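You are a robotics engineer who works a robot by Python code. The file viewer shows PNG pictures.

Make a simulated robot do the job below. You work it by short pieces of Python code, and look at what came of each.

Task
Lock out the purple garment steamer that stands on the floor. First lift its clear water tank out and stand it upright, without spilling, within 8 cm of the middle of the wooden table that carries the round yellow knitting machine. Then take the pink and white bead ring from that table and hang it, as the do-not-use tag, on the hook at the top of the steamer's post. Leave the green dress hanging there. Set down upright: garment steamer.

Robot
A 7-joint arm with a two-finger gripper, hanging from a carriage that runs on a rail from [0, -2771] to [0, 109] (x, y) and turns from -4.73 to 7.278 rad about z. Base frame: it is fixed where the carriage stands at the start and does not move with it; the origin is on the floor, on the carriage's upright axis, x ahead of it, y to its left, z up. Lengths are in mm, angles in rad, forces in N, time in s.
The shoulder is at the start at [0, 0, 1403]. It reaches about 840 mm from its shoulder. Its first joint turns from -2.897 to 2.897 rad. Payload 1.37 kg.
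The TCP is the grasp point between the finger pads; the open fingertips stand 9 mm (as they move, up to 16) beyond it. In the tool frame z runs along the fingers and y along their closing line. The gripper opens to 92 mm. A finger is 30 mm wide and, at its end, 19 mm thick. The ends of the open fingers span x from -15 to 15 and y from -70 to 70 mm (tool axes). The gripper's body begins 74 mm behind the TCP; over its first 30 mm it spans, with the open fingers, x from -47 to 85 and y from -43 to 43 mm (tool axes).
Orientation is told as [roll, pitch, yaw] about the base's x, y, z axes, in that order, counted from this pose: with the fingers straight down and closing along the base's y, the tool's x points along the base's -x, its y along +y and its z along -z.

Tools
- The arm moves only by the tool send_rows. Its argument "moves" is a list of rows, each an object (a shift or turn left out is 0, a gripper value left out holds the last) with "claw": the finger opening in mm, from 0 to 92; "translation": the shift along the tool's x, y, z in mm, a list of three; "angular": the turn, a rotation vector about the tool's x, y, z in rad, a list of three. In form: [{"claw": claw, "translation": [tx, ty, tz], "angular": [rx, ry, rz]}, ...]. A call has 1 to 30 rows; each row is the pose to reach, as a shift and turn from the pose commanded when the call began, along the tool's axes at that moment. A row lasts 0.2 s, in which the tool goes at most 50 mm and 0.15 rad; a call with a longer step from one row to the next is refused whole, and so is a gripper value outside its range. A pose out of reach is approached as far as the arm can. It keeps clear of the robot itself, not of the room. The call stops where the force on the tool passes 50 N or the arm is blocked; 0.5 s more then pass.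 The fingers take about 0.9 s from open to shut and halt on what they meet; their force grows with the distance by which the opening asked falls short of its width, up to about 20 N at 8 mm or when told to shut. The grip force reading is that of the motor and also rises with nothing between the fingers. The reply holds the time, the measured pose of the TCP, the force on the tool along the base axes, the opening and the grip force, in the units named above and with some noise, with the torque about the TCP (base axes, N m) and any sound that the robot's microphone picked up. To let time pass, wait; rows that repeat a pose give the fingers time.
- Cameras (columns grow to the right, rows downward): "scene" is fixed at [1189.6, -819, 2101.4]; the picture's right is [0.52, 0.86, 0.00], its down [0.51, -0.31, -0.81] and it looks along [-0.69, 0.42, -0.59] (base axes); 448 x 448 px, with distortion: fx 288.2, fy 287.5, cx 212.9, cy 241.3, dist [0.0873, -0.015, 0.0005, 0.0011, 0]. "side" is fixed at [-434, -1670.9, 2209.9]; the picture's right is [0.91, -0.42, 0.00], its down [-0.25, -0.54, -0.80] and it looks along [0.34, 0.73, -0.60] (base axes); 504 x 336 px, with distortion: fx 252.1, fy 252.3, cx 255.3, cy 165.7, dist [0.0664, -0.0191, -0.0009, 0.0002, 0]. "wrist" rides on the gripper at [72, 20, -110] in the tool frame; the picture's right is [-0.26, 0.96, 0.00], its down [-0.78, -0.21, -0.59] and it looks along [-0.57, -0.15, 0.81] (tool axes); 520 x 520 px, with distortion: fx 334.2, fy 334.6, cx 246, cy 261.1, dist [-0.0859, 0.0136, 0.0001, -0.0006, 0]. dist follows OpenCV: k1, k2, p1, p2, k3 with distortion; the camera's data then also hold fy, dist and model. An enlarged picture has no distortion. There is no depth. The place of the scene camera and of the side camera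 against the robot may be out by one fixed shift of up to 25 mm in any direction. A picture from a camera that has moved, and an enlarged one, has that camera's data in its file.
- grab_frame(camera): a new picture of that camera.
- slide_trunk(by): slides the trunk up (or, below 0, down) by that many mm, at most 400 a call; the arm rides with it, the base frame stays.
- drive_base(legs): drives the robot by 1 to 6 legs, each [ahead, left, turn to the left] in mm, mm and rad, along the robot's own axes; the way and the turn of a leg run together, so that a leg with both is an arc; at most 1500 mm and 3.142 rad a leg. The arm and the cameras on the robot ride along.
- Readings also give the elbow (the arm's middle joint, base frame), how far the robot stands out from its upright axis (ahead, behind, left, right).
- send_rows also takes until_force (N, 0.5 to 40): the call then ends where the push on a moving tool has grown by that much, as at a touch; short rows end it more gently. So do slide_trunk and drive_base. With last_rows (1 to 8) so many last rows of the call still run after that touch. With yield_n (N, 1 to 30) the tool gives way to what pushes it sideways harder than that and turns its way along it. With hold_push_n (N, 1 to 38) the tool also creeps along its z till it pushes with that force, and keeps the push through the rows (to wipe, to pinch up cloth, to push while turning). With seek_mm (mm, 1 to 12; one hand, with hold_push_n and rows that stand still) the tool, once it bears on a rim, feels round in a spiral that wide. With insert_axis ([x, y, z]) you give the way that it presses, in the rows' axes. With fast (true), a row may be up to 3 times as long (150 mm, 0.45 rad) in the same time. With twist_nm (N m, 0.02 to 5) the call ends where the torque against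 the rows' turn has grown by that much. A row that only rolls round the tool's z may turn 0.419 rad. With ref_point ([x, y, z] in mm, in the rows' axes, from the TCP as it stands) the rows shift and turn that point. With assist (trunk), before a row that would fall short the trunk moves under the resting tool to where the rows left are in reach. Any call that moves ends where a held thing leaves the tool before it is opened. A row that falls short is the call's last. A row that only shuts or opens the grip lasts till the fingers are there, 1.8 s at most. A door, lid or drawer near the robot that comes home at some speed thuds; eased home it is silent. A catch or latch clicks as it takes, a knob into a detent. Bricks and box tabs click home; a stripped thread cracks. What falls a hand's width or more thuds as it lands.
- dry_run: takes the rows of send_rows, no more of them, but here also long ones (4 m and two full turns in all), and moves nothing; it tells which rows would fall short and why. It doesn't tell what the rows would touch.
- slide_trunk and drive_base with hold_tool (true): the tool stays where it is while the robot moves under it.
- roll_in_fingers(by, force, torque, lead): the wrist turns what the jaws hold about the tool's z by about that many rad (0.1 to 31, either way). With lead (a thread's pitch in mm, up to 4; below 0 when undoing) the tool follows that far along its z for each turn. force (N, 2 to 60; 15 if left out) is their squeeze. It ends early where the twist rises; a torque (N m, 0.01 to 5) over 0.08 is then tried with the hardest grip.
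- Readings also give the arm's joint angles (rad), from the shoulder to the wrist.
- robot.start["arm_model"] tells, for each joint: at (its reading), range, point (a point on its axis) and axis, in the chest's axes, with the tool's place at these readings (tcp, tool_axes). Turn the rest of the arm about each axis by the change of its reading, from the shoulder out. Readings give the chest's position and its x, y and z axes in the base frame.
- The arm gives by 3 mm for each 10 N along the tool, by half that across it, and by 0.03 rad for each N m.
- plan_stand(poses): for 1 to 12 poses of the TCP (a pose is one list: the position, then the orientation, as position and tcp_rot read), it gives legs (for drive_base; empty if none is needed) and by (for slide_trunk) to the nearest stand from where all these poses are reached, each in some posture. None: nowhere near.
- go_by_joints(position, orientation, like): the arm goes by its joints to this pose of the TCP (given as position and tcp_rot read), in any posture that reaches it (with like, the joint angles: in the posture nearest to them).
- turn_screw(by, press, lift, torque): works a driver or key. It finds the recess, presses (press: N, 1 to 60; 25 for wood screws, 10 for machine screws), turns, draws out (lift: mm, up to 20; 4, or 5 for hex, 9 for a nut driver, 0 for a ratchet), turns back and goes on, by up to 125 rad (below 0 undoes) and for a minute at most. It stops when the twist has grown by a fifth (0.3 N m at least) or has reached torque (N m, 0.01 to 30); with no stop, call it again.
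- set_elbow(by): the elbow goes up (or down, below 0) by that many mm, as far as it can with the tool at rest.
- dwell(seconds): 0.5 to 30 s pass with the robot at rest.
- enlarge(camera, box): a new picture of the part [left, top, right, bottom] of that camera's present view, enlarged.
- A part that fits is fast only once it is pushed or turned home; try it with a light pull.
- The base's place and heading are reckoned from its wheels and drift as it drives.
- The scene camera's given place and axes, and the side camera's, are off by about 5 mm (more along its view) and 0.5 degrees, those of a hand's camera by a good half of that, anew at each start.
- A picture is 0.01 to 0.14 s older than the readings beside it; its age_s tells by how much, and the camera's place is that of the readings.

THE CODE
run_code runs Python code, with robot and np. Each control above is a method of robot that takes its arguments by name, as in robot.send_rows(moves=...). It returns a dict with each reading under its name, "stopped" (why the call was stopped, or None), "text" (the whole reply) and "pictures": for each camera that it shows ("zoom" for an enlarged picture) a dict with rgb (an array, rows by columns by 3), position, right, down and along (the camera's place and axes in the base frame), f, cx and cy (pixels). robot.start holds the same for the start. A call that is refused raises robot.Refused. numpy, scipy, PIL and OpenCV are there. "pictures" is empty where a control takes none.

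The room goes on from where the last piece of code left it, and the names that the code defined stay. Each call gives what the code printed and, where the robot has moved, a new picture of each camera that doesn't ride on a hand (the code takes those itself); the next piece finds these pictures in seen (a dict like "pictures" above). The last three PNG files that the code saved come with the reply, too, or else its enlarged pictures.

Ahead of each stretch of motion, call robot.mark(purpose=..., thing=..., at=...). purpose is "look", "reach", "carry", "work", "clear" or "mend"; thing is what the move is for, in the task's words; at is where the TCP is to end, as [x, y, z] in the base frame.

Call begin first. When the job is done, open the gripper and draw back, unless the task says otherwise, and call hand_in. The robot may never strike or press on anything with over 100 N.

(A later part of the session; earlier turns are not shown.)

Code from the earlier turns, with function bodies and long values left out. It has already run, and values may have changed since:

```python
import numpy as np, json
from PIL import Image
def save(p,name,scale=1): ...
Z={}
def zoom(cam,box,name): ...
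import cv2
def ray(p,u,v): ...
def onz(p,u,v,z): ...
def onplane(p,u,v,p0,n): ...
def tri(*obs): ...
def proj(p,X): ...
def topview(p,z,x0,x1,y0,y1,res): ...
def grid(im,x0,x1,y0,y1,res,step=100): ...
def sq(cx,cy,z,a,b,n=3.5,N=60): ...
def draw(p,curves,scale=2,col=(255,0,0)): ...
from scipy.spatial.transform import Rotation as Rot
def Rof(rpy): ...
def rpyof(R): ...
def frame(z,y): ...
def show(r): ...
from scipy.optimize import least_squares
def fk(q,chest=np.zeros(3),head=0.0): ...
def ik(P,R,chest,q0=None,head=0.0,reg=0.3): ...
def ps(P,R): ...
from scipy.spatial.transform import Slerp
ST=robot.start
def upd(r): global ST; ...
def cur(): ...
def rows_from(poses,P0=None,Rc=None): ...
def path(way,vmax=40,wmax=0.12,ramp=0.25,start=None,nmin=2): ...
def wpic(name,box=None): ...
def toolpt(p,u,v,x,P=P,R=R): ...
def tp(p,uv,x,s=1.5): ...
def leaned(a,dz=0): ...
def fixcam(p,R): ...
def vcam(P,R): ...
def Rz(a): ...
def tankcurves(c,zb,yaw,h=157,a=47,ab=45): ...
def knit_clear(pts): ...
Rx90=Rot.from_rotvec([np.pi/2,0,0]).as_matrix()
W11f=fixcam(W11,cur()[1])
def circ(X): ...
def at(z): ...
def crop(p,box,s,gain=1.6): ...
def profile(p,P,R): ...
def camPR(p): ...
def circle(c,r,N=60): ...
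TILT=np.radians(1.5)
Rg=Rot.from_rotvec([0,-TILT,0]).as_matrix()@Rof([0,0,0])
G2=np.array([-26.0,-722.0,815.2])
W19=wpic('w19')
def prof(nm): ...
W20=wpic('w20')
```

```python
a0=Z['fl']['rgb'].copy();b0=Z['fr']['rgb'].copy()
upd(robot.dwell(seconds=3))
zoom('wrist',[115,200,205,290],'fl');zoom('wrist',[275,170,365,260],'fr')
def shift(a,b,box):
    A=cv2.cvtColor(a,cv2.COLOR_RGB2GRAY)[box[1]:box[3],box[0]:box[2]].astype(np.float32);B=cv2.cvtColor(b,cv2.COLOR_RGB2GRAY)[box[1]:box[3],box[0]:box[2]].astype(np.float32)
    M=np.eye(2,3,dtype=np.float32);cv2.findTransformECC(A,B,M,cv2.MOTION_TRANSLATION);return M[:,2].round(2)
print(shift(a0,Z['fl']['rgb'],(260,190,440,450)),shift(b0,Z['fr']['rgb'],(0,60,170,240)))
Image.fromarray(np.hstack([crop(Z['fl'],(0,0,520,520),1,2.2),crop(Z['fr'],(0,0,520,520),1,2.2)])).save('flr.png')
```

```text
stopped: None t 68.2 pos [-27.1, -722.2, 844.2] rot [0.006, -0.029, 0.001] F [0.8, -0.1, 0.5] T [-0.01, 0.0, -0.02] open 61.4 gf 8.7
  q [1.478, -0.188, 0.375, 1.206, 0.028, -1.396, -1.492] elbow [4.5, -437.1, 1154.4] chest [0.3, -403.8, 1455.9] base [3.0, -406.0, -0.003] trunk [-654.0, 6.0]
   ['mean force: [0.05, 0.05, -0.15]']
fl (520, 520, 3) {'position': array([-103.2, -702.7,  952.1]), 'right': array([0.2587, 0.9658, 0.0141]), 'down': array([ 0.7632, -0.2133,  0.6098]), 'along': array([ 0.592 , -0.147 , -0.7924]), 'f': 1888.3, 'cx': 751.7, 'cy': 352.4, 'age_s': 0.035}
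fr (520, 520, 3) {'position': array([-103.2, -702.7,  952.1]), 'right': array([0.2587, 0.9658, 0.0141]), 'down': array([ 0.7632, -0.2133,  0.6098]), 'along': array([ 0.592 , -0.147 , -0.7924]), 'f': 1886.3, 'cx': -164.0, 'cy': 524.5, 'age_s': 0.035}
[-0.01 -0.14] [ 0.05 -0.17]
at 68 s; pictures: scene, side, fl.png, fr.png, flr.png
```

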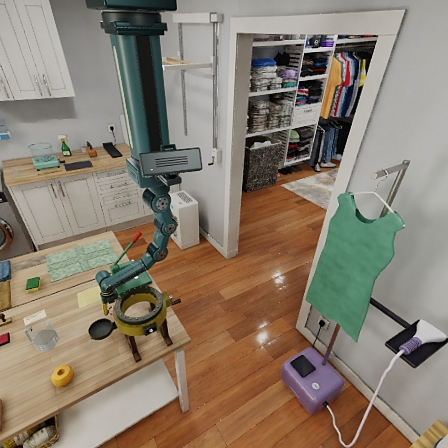

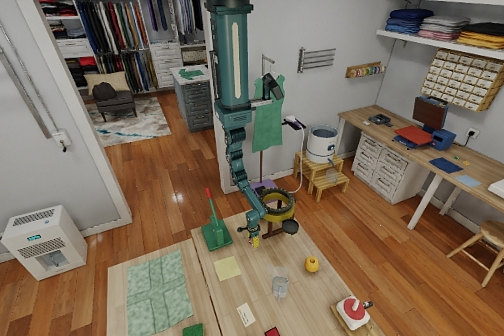

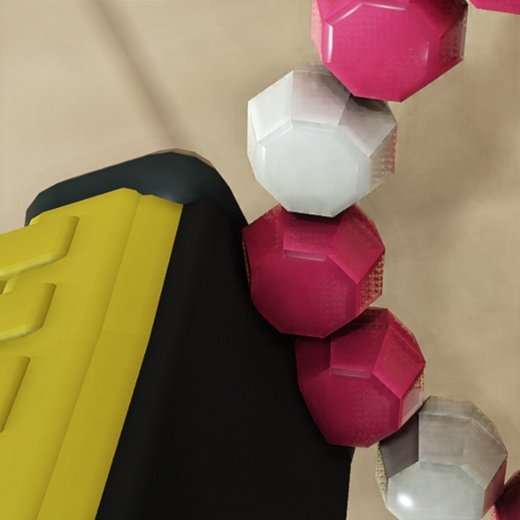

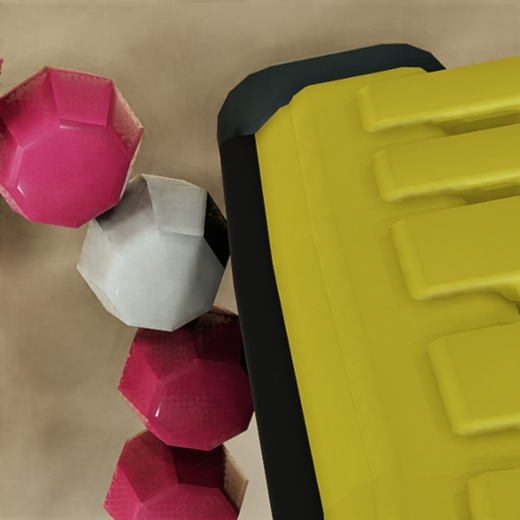

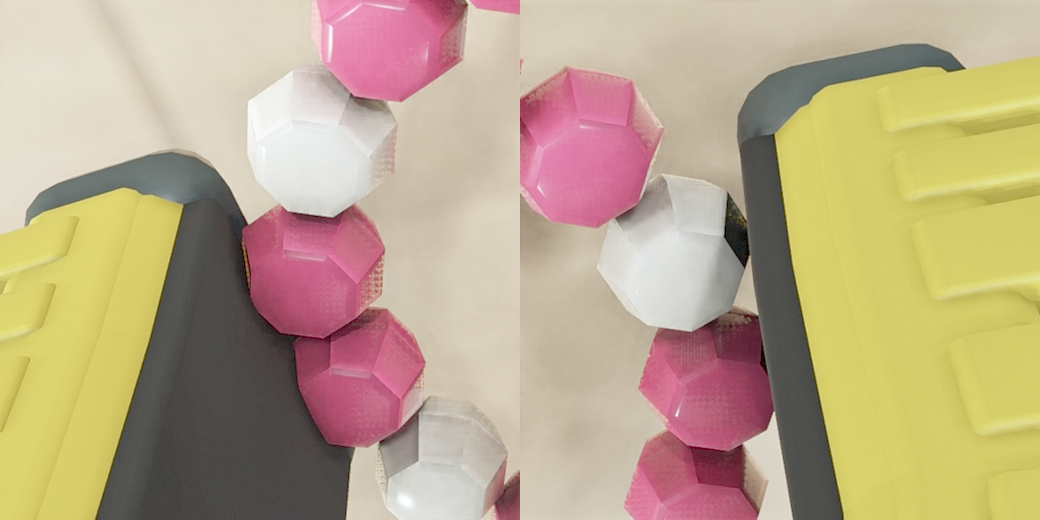

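```python
Rh=Rz(np.radians(-12.5))@Rx90@Rg
chs=np.array(ST['chest position']);q_now=np.array(ST['joint angles'])
YC=20.0;DY=YC-chs[1]
STG=np.array([590,150-DY,1636])
qs,e=ik(STG,Rh,chs,np.array([0.2,1.1,0.8,0.5,1.3,-1.1,0.7]));print('stage',qs.round(2),e)
qf,e=ik(np.array([596,270-DY,1630]),Rh,chs,qs);print('final',qf.round(2),e)
L1=np.array([-32,-735,1000.]);q1,e=ik(L1,Rg,chs,q_now);print(q1.round(2),e)
for f in np.linspace(0,1,11):
    w=np.array([f**1.5,f,f,f,f,f,f**1.5]);q=q1+(qs-q1)*w;p,R_,pts=fk(q,chs);print(round(f,1),p.round(),R_[:,2].round(2),'wrist',pts[5].round(),'elbow',pts[3].round())
```

```text
stage [ 0.15  1.17  0.78  0.44  1.5  -1.51  0.83] 0.00020448875973473106
final [-0.09  1.15  0.79  0.44  1.32 -1.34  0.84] 0.00016013779268818378
[ 1.5  -0.31  0.65  1.53  0.03 -1.87 -1.5 ] 0.000277962146388509
0.0 [ -32. -735. 1000.] [ 0.03 -0.   -1.  ] wrist [ -38. -735. 1223.] elbow [   3. -442. 1172.]
0.1 [  21. -794. 1021.] [ 0.18 -0.07 -0.98] wrist [ -18. -779. 1240.] elbow [   9. -485. 1183.]
0.2 [  95. -841. 1055.] [ 0.33 -0.1  -0.94] wrist [  21. -819. 1264.] elbow [  23. -524. 1199.]
0.3 [ 186. -868. 1101.] [ 0.49 -0.08 -0.87] wrist [  77. -849. 1294.] elbow [  46. -557. 1222.]
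0.4 [ 287. -868. 1157.] [ 0.63 -0.01 -0.78] wrist [ 147. -865. 1331.] elbow [  77. -581. 1250.]
0.5 [ 391. -837. 1224.] [ 0.74  0.11 -0.67] wrist [ 227. -862. 1373.] elbow [ 116. -594. 1283.]
0.6 [ 488. -771. 1298.] [ 0.79  0.29 -0.54] wrist [ 312. -835. 1420.] elbow [ 158. -592. 1319.]
0.7 [ 566. -674. 1379.] [ 0.77  0.49 -0.41] wrist [ 394. -783. 1471.] elbow [ 199. -575. 1359.]
0.8 [ 614. -551. 1463.] [ 0.67  0.69 -0.27] wrist [ 464. -705. 1524.] elbow [ 235. -544. 1401.]
0.9 [ 624. -413. 1550.] [ 0.49  0.86 -0.13] wrist [ 514. -605. 1580.] elbow [ 261. -499. 1444.]
1.0 [ 590. -274. 1636.] [0.24 0.97 0.  ] wrist [ 536. -490. 1636.] elbow [ 272. -446. 1486.]
at 68 s; pictures: none, as the robot has not moved
```

```python
way=[(np.array([-30,-727,915.]),Rg,None),(np.array([-12,-750,1005.]),None,None)]
for f in (0.2,0.3,0.4,0.5,0.6,0.7,0.8,0.9,1.0):
    w=np.array([f**1.5,f,f,f,f,f,f**1.5]);q=q1+(qs-q1)*w;p,R_,pts=fk(q,chs)
    rel=p-chs;k=1-0.09*np.sin(np.pi*f)
    p=chs+rel*np.array([k,k,1])+np.array([0,0,35*np.sin(np.pi*f)*(1-f)*2])
    way.append((p,R_,None))
way[1]=(way[1][0],Slerp([0,1],Rot.from_matrix(np.array([Rg,way[2][1]])))(0.35).as_matrix(),None)
way[-1]=(STG,Rh,None)
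pp=path(way,vmax=48,wmax=0.14,ramp=0.13)
print(len(pp))
q=q_now
for p_ in pp[::2]:
    q,e=ik(p_[0],p_[1],chs,q);print(p_[0].round(),q.round(2),round(e,1))
if len(pp)<=30:
    rows=rows_from(pp);d=robot.dry_run(moves=rows);print(d['text'])
```

```text
35
[ -28. -722.  851.] [ 1.49 -0.19  0.39  1.22  0.03 -1.42 -1.5 ] 0.0
[ -30. -725.  895.] [ 1.5  -0.26  0.47  1.34  0.03 -1.55 -1.5 ] 0.0
[ -22. -739.  975.] [ 1.52 -0.3   0.61  1.49  0.1  -1.78 -1.5 ] 0.0
[  15. -774. 1038.] [ 1.49 -0.22  0.7   1.52  0.22 -1.91 -1.42] 0.0
[  85. -816. 1084.] [ 1.39 -0.09  0.73  1.45  0.33 -1.91 -1.26] 0.0
[ 158. -833. 1131.] [ 1.31  0.01  0.77  1.4   0.47 -1.91 -1.08] 0.0
[ 232. -831. 1178.] [ 1.22  0.09  0.8   1.35  0.6  -1.9  -0.88] 0.0
[ 305. -818. 1225.] [ 1.12  0.2   0.82  1.28  0.72 -1.87 -0.69] 0.0
[ 374. -789. 1272.] [ 1.02  0.29  0.84  1.21  0.83 -1.84 -0.49] 0.0
[ 437. -747. 1318.] [ 0.92  0.38  0.85  1.14  0.94 -1.79 -0.3 ] 0.0
[ 492. -696. 1364.] [ 0.81  0.49  0.85  1.05  1.03 -1.75 -0.12] 0.0
[ 537. -636. 1410.] [ 0.71  0.59  0.85  0.97  1.12 -1.71  0.06] 0.0
[ 573. -568. 1456.] [ 0.59  0.7   0.83  0.88  1.2  -1.66  0.23] 0.0
[ 595. -497. 1501.] [ 0.49  0.82  0.82  0.79  1.28 -1.62  0.4 ] 0.0
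[ 607. -422. 1547.] [ 0.37  0.93  0.79  0.71  1.35 -1.58  0.55] 0.0
[ 604. -347. 1592.] [ 0.26  1.06  0.75  0.62  1.43 -1.55  0.71] 0.0
[ 595. -294. 1624.] [ 0.18  1.15  0.72  0.56  1.48 -1.53  0.82] 0.0
[ 590. -274. 1636.] [ 0.15  1.17  0.72  0.55  1.5  -1.51  0.86] 0.0
at 68 s; pictures: none, as the robot has not moved
```

```python
pp=path(way[:8],vmax=44,wmax=0.12,ramp=0.2)
rows=rows_from(pp);d=robot.dry_run(moves=rows);print(len(rows),d['text'],way[7][0].round())
if 'every row' in d['text']:
    robot.mark(purpose='carry',thing='pink and white bead ring',at=[590,175,1636])
    upd(robot.send_rows(moves=rows))
    W21=wpic('w21')
    if ST['stopped'] is None and ST['opening']>59.5:
        upd(robot.drive_base(legs=[[0,DY,0]]))
        W22=wpic('w22')
```

```text
26 every row is in reach [ 525. -655. 1396.]
stopped: None t 73.8 pos [526.8, -656.3, 1393.8] rot [0.964, -0.757, -0.569] F [0.0, 0.0, -0.7] T [0.03, 0.0, 0.01] open 61.4 gf 8.6
  q [0.728, 0.553, 0.857, 0.99, 1.08, -1.709, 0.002] elbow [178.0, -562.7, 1331.9] chest [0.3, -403.7, 1455.9] base [3.0, -406.0, -0.003] trunk [-654.0, 6.0]
   ["joints allow a turn about the tool's z of: [3.142, -3.142]"]
stopped: None t 76.5 pos [526.4, -232.4, 1393.3] rot [0.961, -0.757, -0.57] F [0.6, -0.8, -1.3] T [-0.03, 0.03, -0.02] open 61.4 gf 8.5
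  q [0.728, 0.553, 0.857, 0.99, 1.08, -1.709, 0.0] elbow [180.0, -141.9, 1334.0] chest [-1.7, 19.7, 1453.9] base [-5.1, 22.4, -0.014] trunk [-654.0, 6.0]
at 76 s; pictures: scene, side, w21.png, w22.png
```

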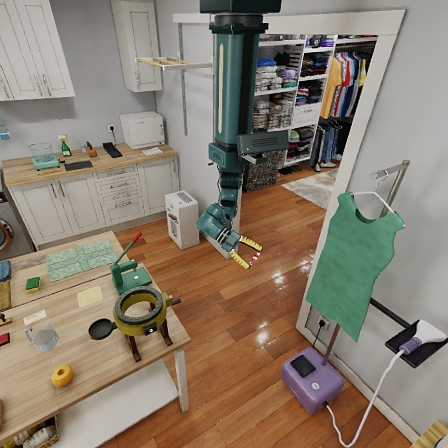

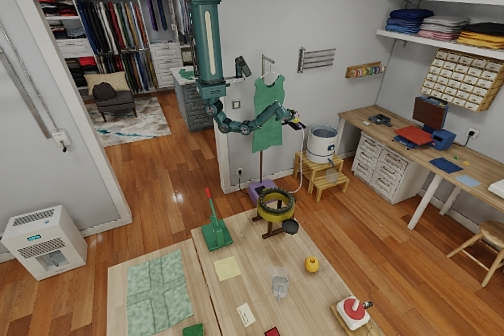

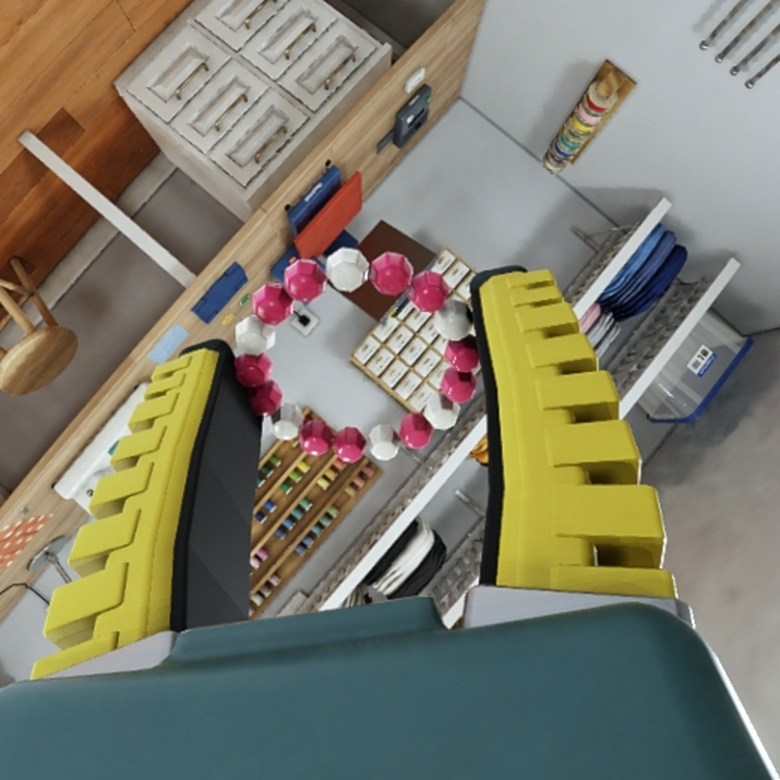

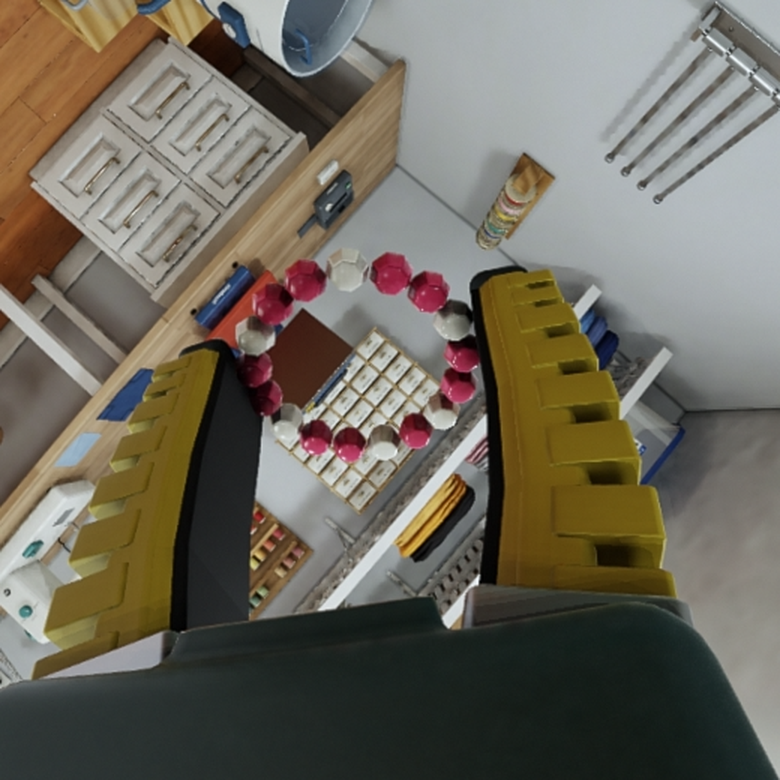

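```python
sh=np.array([0,DY,0])
w2=[(way[8][0]+sh,way[8][1],None),(way[9][0]+sh+[-8,10,12],way[9][1],None),(np.array([594,110,1628.]),Rh,None),(np.array([594,172,1638.]),Rh,None)]
pp=path(w2,vmax=42,wmax=0.12,ramp=0.25)
rows=rows_from(pp);d=robot.dry_run(moves=rows);print(len(rows),d['text'])
if 'every row' in d['text']:
    robot.mark(purpose='carry',thing='pink and white bead ring',at=[594,172,1638])
    upd(robot.send_rows(moves=rows))
    W23=wpic('w23')
    zoom('scene',[335,140,425,230],'hook3')
    zoom('side',[240,45,300,105],'hook4')
```

```text
17 every row is in reach
stopped: None t 80.2 pos [592.8, 172.3, 1639.5] rot [1.568, -0.002, -0.249] F [-0.1, 0.1, -0.4] T [0.0, -0.01, 0.01] open 61.4 gf 8.9
  q [0.098, 1.19, 0.71, 0.536, 1.463, -1.482, 0.867] elbow [280.3, -10.4, 1479.6] chest [-1.7, 20.2, 1453.9] base [-5.2, 22.8, -0.014] trunk [-654.0, 6.0]
   ["joints allow a turn about the tool's z of: [2.269, -4.014]"]
hook3 (448, 448, 3) {'position': array([1189.6, -819. , 2101.4]), 'right': array([0.5175, 0.8557, 0.    ]), 'down': array([ 0.5057, -0.3059, -0.8067]), 'along': array([-0.6902,  0.4175, -0.591 ]), 'f': 1464.6, 'cx': -595.5, 'cy': 503.7, 'age_s': 0.045}
hook4 (332, 504, 3) {'position': array([ -434. , -1670.9,  2209.9]), 'right': array([ 0.9082, -0.4186,  0.    ]), 'down': array([-0.2497, -0.5417, -0.8026]), 'along': array([ 0.336 ,  0.7289, -0.5965]), 'f': 1428.1, 'cx': 169.2, 'cy': 673.0, 'age_s': 0.036}
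at 80 s; pictures: scene, side, w23.png, hook3.png, hook4.png
```

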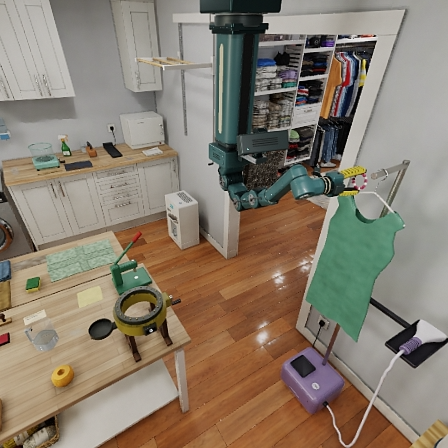

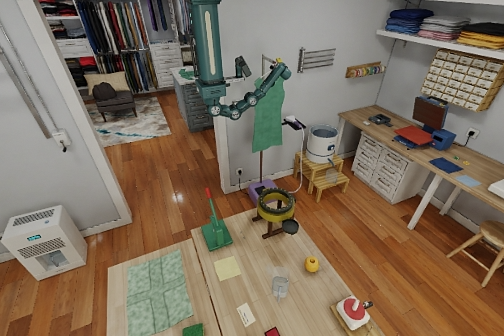

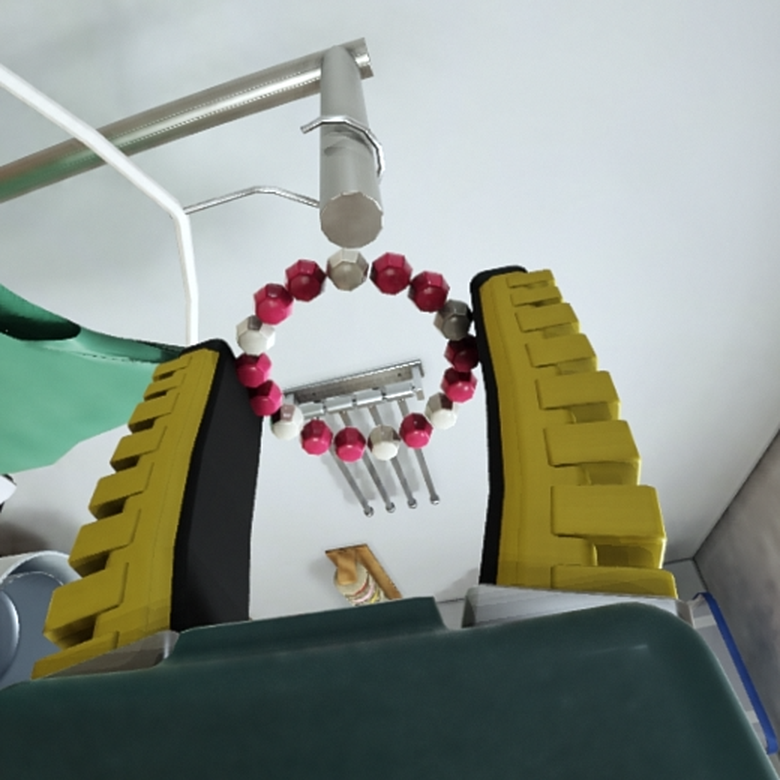

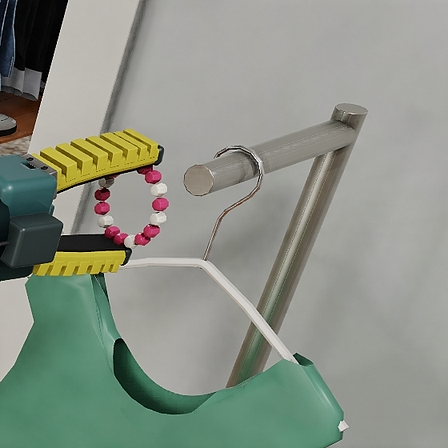

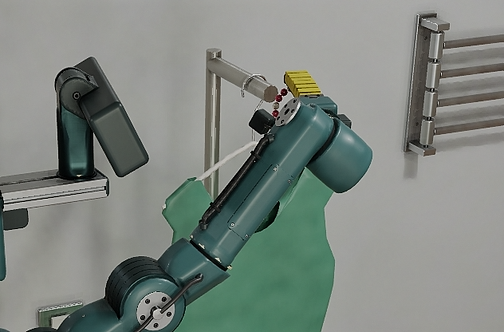

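```python
P,R=camPR(W23);W23f=fixcam(W23,R)
B6=np.array([(347,270),(391,273),(429,291),(453,320),(462,353),(458,385),(441,411),(416,431),(384,442),(349,444),(316,437),(287,422),(265,398),(254,370),(255,336),(273,303),(305,280)])/1.5-0.17
def fitring(p,B,r=29.4):
    def f(x):
        Rr=R@Rot.from_rotvec(x[3:6]).as_matrix();t=np.arange(17)*2*np.pi/17
        X=P+R@x[:3]+(Rr@np.stack([r*np.cos(t),r*np.sin(t),0*t])).T
        return (proj(p,X)-B).ravel()
    s=least_squares(f,[0,2,8,0,0,0]);return s.x,np.abs(s.fun).max()
x,e=fitring(W23f,B6);print(x.round(2),e)
RCT=x[:3];ringc=P+R@RCT;print('ring centre',ringc.round(1))
# scene camera: shift it so that the ring's centre matches
zoom('scene',[345,160,400,205],'hook5');H5=Z['hook5']
zoom('wrist',[180,10,290,180],'rodw')
RR=R@Rot.from_rotvec(x[3:6]).as_matrix();t=np.arange(17)*2*np.pi/17
beads=ringc+(RR@np.stack([29.4*np.cos(t),29.4*np.sin(t),0*t])).T
print(proj(Z['hook3'],beads).round())
```

```text
[-2.39  0.82  7.46  0.01  0.02  0.19] 1.3591943895561371
ring centre [ 595.3  179.6 1640.6]
hook5 (448, 448, 3) {'position': array([1189.6, -819. , 2101.4]), 'right': array([0.5175, 0.8557, 0.    ]), 'down': array([ 0.5057, -0.3059, -0.8067]), 'along': array([-0.6902,  0.4175, -0.591 ]), 'f': 2494.7, 'cx': -1116.2, 'cy': 721.2, 'age_s': 0.045}
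rodw (520, 520, 3) {'position': array([ 495.1,   84. , 1659. ]), 'right': array([ 0.2545, -0.063 ,  0.9651]), 'down': array([ 0.6117, -0.7624, -0.211 ]), 'along': array([ 0.7491,  0.6441, -0.1554]), 'f': 949.6, 'cx': 292.5, 'cy': 751.1, 'age_s': 0.026}
[[109. 170.]
 [116. 159.]
 [126. 153.]
 [137. 152.]
 [148. 156.]
 [156. 165.]
 [162. 178.]
 [164. 193.]
 [161. 208.]
 [154. 220.]
 [145. 228.]
 [135. 231.]
 [124. 229.]
 [115. 222.]
 [108. 211.]
 [104. 197.]
 [105. 183.]]
at 80 s; pictures: hook5.png, rodw.png
```

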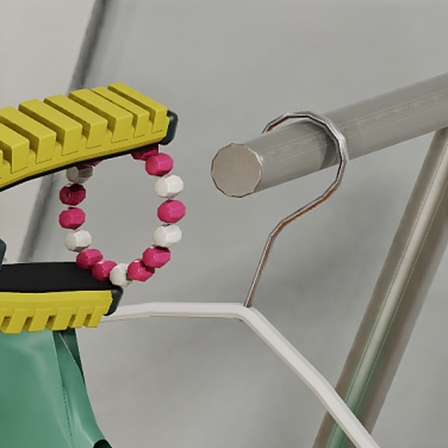

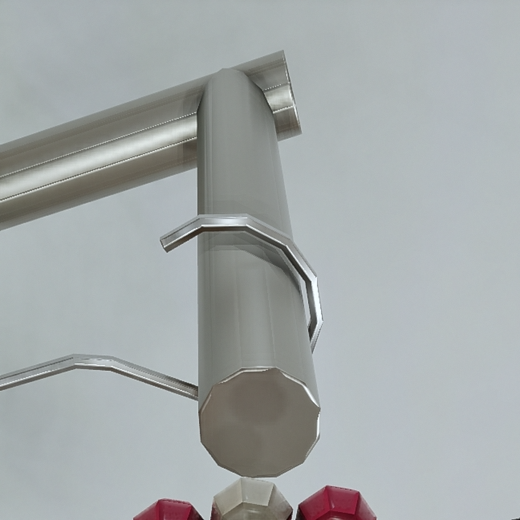

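```python
obs={0:(79,173),16:(73,195),15:(72,217),14:(78,240),13:(88,258),12:(103,271),11:(121,273),10:(142,270),9:(156,257),8:(166,236),7:(171,212),6:(168,186),5:(159,164)}
def shifted(p,d): q=dict(p);q['position']=np.array(p['position'])+d;return q
s=least_squares(lambda d:np.r_[(proj(shifted(H5,d),beads[list(obs)])-np.array(list(obs.values()))).ravel(),0.3*d],[0,0,0]);DS=s.x;print(DS.round(1),np.abs(s.fun[:-3]).max())
H5f=shifted(H5,DS);H3f=shifted(Z['hook3'],DS);RODW=fixcam(Z['rodw'],R)
tip,e=tri((H5f,236,170),(RODW,260,422));print('tip',tip,e)
print('hanger neck',tri((H5f,247,311),(W23f,180/1.5,211/1.5)))
print('hook wire end',tri((H5f,266,131),(RODW,165,244)))
print('post top',tri((H3f,350,109),(RODW,292,92)))
print('rod dia',np.linalg.norm(onplane(RODW,199,412,tip,[0,1,0])-onplane(RODW,321,412,tip,[0,1,0])),np.linalg.norm(onplane(RODW,260,368,tip,[0,1,0])-onplane(RODW,260,476,tip,[0,1,0])))
print('rod root',onplane(RODW,235,75,tip-[10,0,0],[1,0,0]))
```

```text
[-0.1 -0.5  9. ] 2.144268866679454
tip [ 596.8  259.1 1641.5] [0.3, 0.3]
hanger neck (array([ 596.8,  310.8, 1556.5]), [0.0, 0.0])
hook wire end (array([ 576.3,  312.1, 1633.6]), [6.8, 6.8])
post top (array([ 596.1,  448.5, 1660.7]), [0.5, 0.5])
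rod dia 24.500570434631307 24.07159756154833
rod root [ 586.8         450.2208682  1644.43708327]
at 80 s; pictures: none, as the robot has not moved
```

```python
Rk=R.copy()
def tcp_for(c): return np.array(c,float)-Rk@RCT
Pm,Rm_=cur();dcorr=Pm-P
way=[(tcp_for([596.8,240,1641.3]),Rk,None),(tcp_for([596.8,274,1640.5]),Rk,None),(tcp_for([596.8,285,1633.5]),Rk,None)]
pp=path(way,vmax=13,ramp=0.3)
rows=rows_from(pp,P,R);d=robot.dry_run(moves=rows);print(len(rows),d['text'],dcorr.round(1))
if 'every row' in d['text']:
    robot.mark(purpose='carry',thing='pink and white bead ring',at=way[-1][0].round().tolist())
    upd(robot.send_rows(moves=rows))
    W24=wpic('w24')
    zoom('scene',[355,155,410,200],'hook6')
```

```text
12 every row is in reach [ 1.7 -0.6 -0.3]
stopped: None t 83.0 pos [593.6, 277.1, 1632.1] rot [1.569, -0.001, -0.249] F [-0.2, -0.5, 0.4] T [0.02, 0.0, 0.0] open 61.4 gf 9.6
  q [-0.115, 1.157, 0.724, 0.548, 1.297, -1.344, 0.888] elbow [278.1, 49.8, 1472.4] chest [-1.7, 20.2, 1453.9] base [-5.2, 22.8, -0.014] trunk [-654.0, 6.0]
   ["joints allow a turn about the tool's z of: [2.269, -4.014]"]
hook6 (448, 448, 3) {'position': array([1189.6, -819. , 2101.4]), 'right': array([0.5175, 0.8557, 0.    ]), 'down': array([ 0.5057, -0.3059, -0.8067]), 'along': array([-0.6902,  0.4175, -0.591 ]), 'f': 2506.7, 'cx': -1202.7, 'cy': 764.1, 'age_s': 0.037}
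at 83 s; pictures: scene, side, w24.png, hook6.png
```

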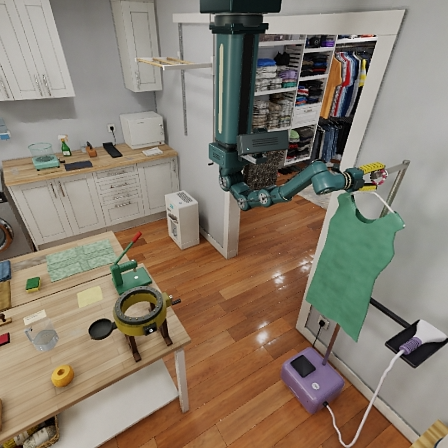

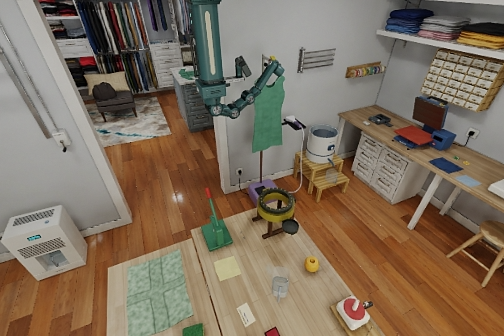

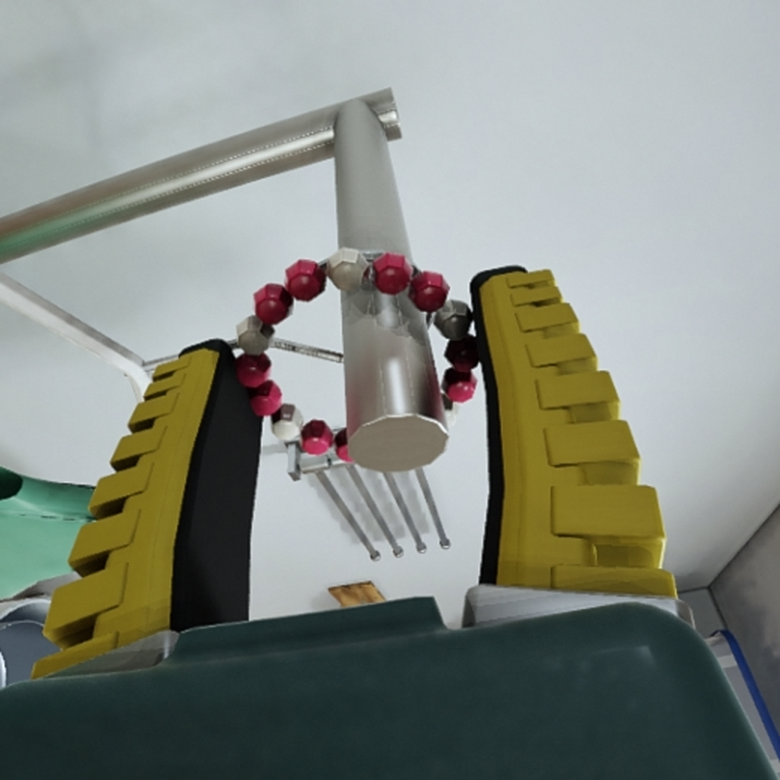

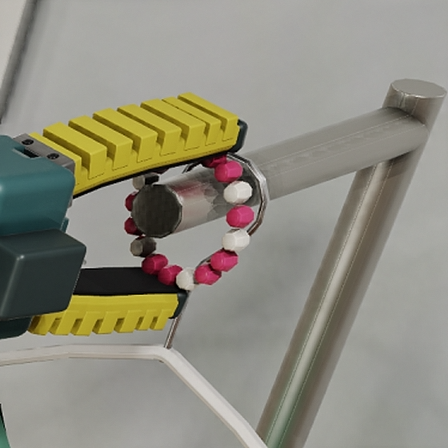

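```python
P,R=camPR(W24);W24f=fixcam(W24,R)
print('tip',tri((shifted(Z['hook6'],DS),155,211),(W24f,398/1.5,444/1.5)),'ring',(P+R@RCT).round(1))
Pl=tcp_for([596.8,285.5,1630.3])
robot.mark(purpose='clear',thing='pink and white bead ring',at=[594,130,1630])
upd(robot.send_rows(moves=rows_from([(Pl,Rk,None),(Pl,Rk,None),(Pl,Rk,80)],P,R)))
W25=wpic('w25')
zoom('scene',[355,155,410,200],'hook7')
```

```text
tip (array([ 597.5,  257.2, 1641.8]), [0.2, 0.2]) ring [ 596.5  284.3 1633.4]
stopped: None t 83.8 pos [595.8, 278.1, 1629.4] rot [1.574, 0.007, -0.241] F [-1.1, 0.3, 0.1] T [0.01, 0.0, 0.01] open 79.9 gf 1.0
  q [-0.115, 1.154, 0.719, 0.548, 1.309, -1.342, 0.885] elbow [281.2, 49.4, 1470.2] chest [-1.7, 20.2, 1453.9] base [-5.2, 22.8, -0.014] trunk [-654.0, 6.0]
   ['mean force: [0.53, -0.76, 1.47]', "joints allow a turn about the tool's z of: [2.269, -4.014]"]
hook7 (448, 448, 3) {'position': array([1189.6, -819. , 2101.4]), 'right': array([0.5175, 0.8557, 0.    ]), 'down': array([ 0.5057, -0.3059, -0.8067]), 'along': array([-0.6902,  0.4175, -0.591 ]), 'f': 2506.7, 'cx': -1202.7, 'cy': 764.1, 'age_s': 0.023}
at 84 s; pictures: scene, side, w25.png, hook7.png
```

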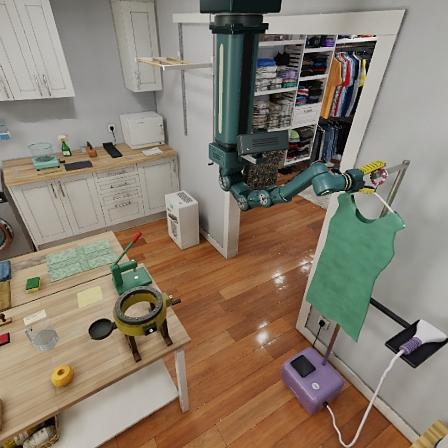

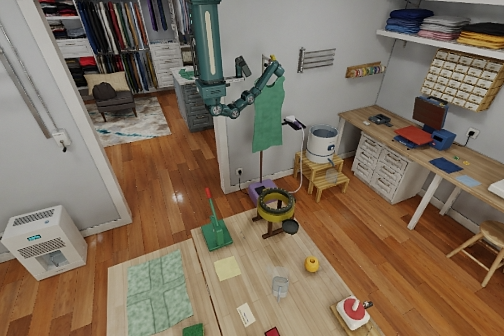

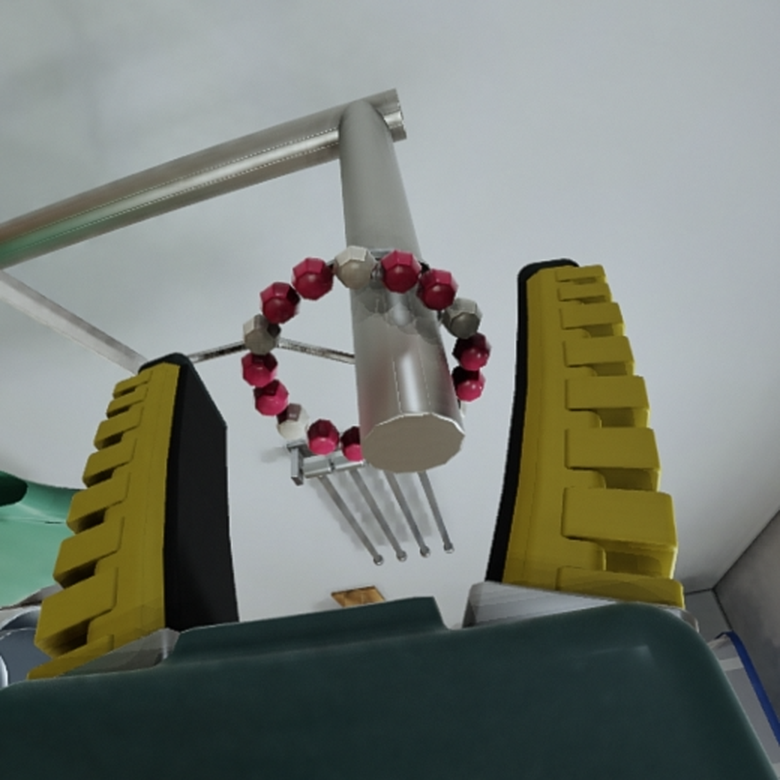

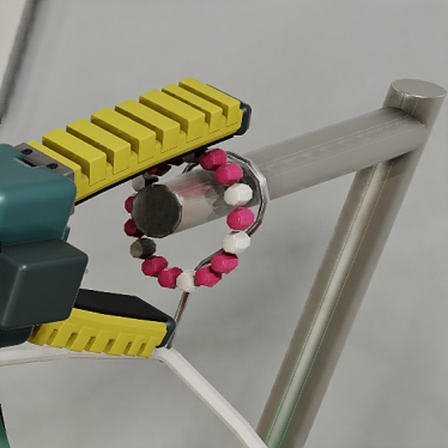

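```python
robot.mark(purpose='clear',thing='pink and white bead ring',at=[565,110,1625])
pp=path([([591,238,1629.4],Rk,None),([565,110,1625],Rk,92)],vmax=30,ramp=0.3)
upd(robot.send_rows(moves=rows_from(pp)))
W26=wpic('w26')
zoom('scene',[345,150,415,220],'hook8')
zoom('side',[195,185,395,336],'table3')
zoom('scene',[270,330,360,420],'base3')
Image.fromarray(np.hstack([Z['hook8']['rgb'],Z['base3']['rgb'],Z['tank1']['rgb']])).save('final1.png')
save(Z['table3'],'table3.png',1.6);save(W26,'w26.png',1.2)
```

```text
stopped: None t 86.0 pos [563.9, 109.1, 1625.5] rot [1.569, -0.003, -0.251] F [1.1, 0.8, 0.1] T [-0.01, -0.02, -0.04] open 92.1 gf 0.1
  q [0.232, 1.016, 0.836, 0.644, 1.562, -1.566, 0.923] elbow [264.8, -43.8, 1448.2] chest [-1.7, 20.2, 1453.9] base [-5.2, 22.8, -0.014] trunk [-654.0, 6.0]
   ["joints allow a turn about the tool's z of: [2.269, -4.014]"]
hook8 (448, 448, 3) {'position': array([1189.6, -819. , 2101.4]), 'right': array([0.5175, 0.8557, 0.    ]), 'down': array([ 0.5057, -0.3059, -0.8067]), 'along': array([-0.6902,  0.4175, -0.591 ]), 'f': 1880.0, 'cx': -830.4, 'cy': 582.5, 'age_s': 0.047}
table3 (332, 504, 3) {'position': array([ -434. , -1670.9,  2209.9]), 'right': array([ 0.9082, -0.4186,  0.    ]), 'down': array([-0.2497, -0.5417, -0.8026]), 'along': array([ 0.336 ,  0.7289, -0.5965]), 'f': 568.8, 'cx': 165.0, 'cy': -43.1, 'age_s': 0.039}
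base3 (448, 448, 3) {'position': array([1189.6, -819. , 2101.4]), 'right': array([0.5175, 0.8557, 0.    ]), 'down': array([ 0.5057, -0.3059, -0.8067]), 'along': array([-0.6902,  0.4175, -0.591 ]), 'f': 1472.9, 'cx': -281.9, 'cy': -439.5, 'age_s': 0.047}
at 86 s; pictures: scene, side, final1.png, table3.png, w26.png
```

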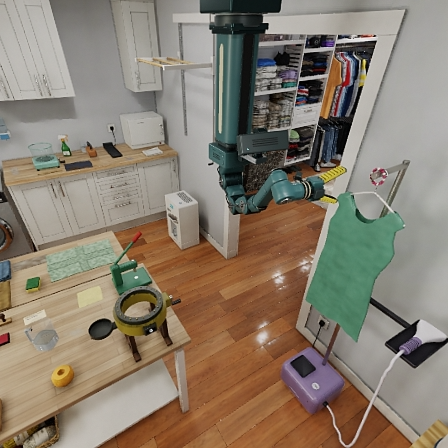

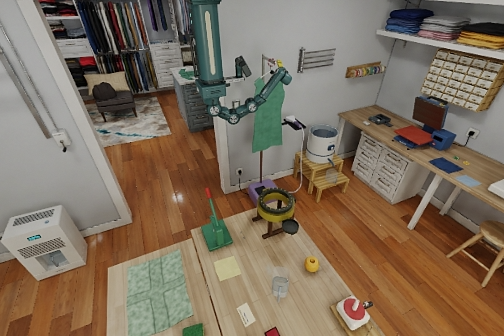

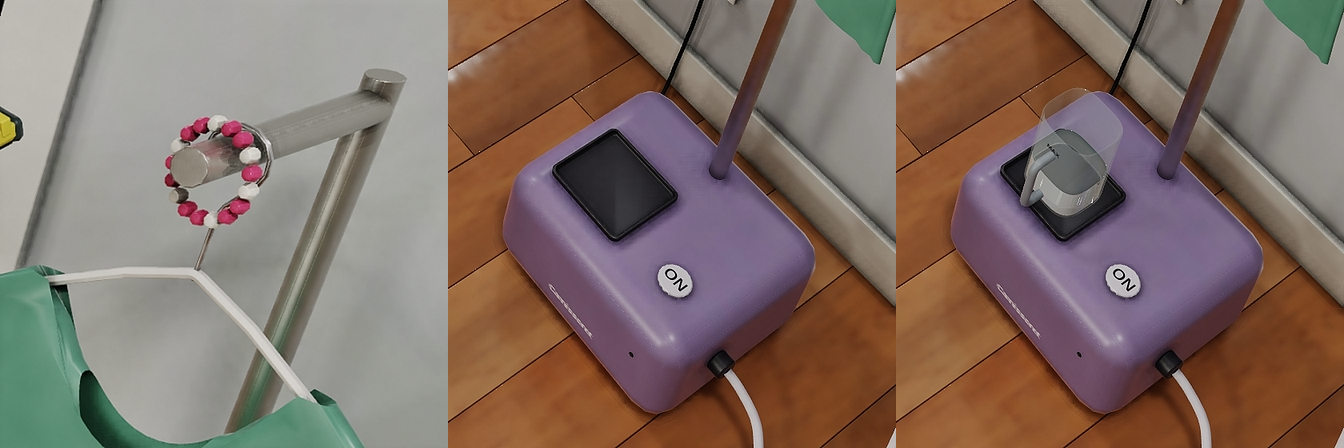

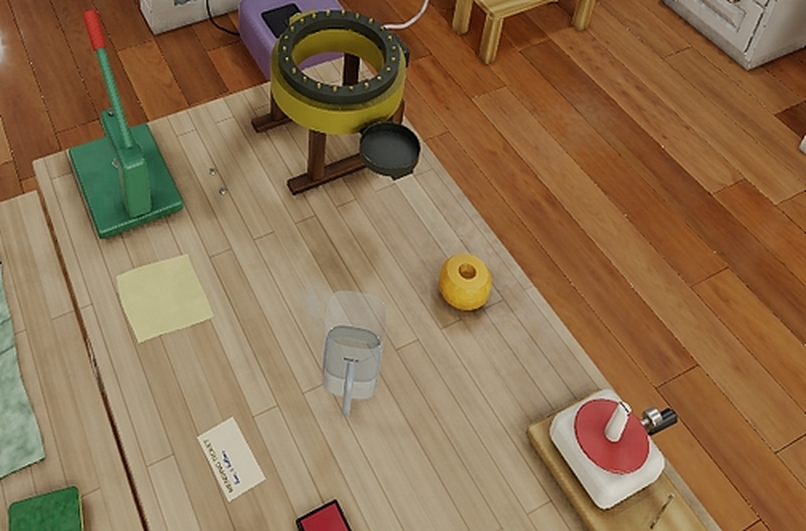

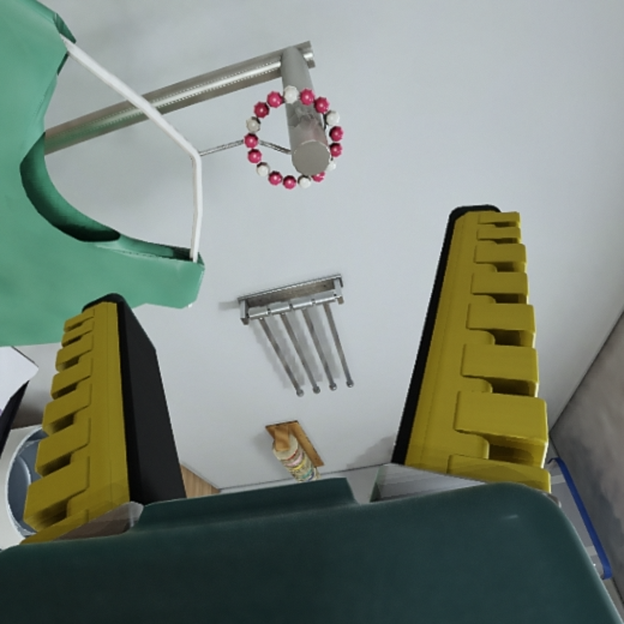

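```python
robot.dwell(seconds=2)
zoom('scene',[345,150,415,220],'hook9')
print('ring shift px',shift(Z['hook8']['rgb'],Z['hook9']['rgb'],(155,105,280,235)))
rim=np.array([(203,350),(210,385),(235,405),(290,422),(350,423),(395,403),(425,360),(440,312),(428,280),(390,258),(300,242),(240,256),(215,290)])/1.5
X=np.array([onz(W11f,u,v,946) for u,v in rim]);c=(X.min(0)+X.max(0))[:2]/2
print('tank centre',c.round(),'off middle',np.linalg.norm(c-[-12,-1053]).round())
```

```text
hook9 (448, 448, 3) {'position': array([1189.6, -819. , 2101.4]), 'right': array([0.5175, 0.8557, 0.    ]), 'down': array([ 0.5057, -0.3059, -0.8067]), 'along': array([-0.6902,  0.4175, -0.591 ]), 'f': 1880.0, 'cx': -830.4, 'cy': 582.5, 'age_s': 0.054}
ring shift px [0. 0.]
tank centre [  -13. -1052.] off middle 2.0
at 88 s; pictures: scene, side, hook9.png
```

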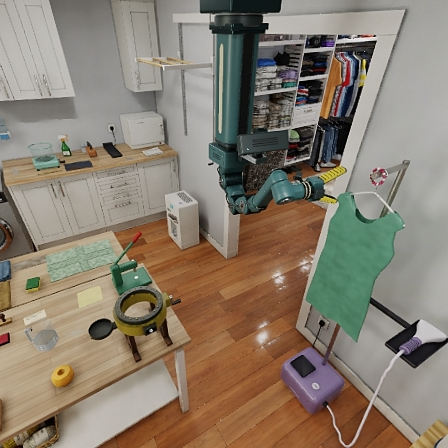

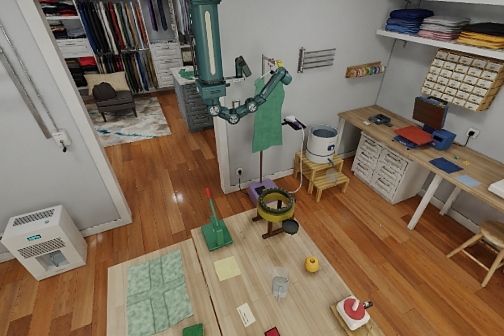

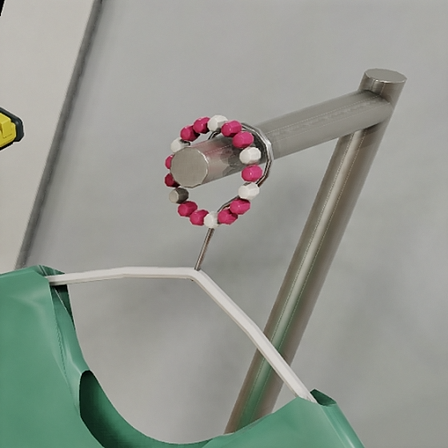

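Request:
hand_in()

```text
Handed in.
```

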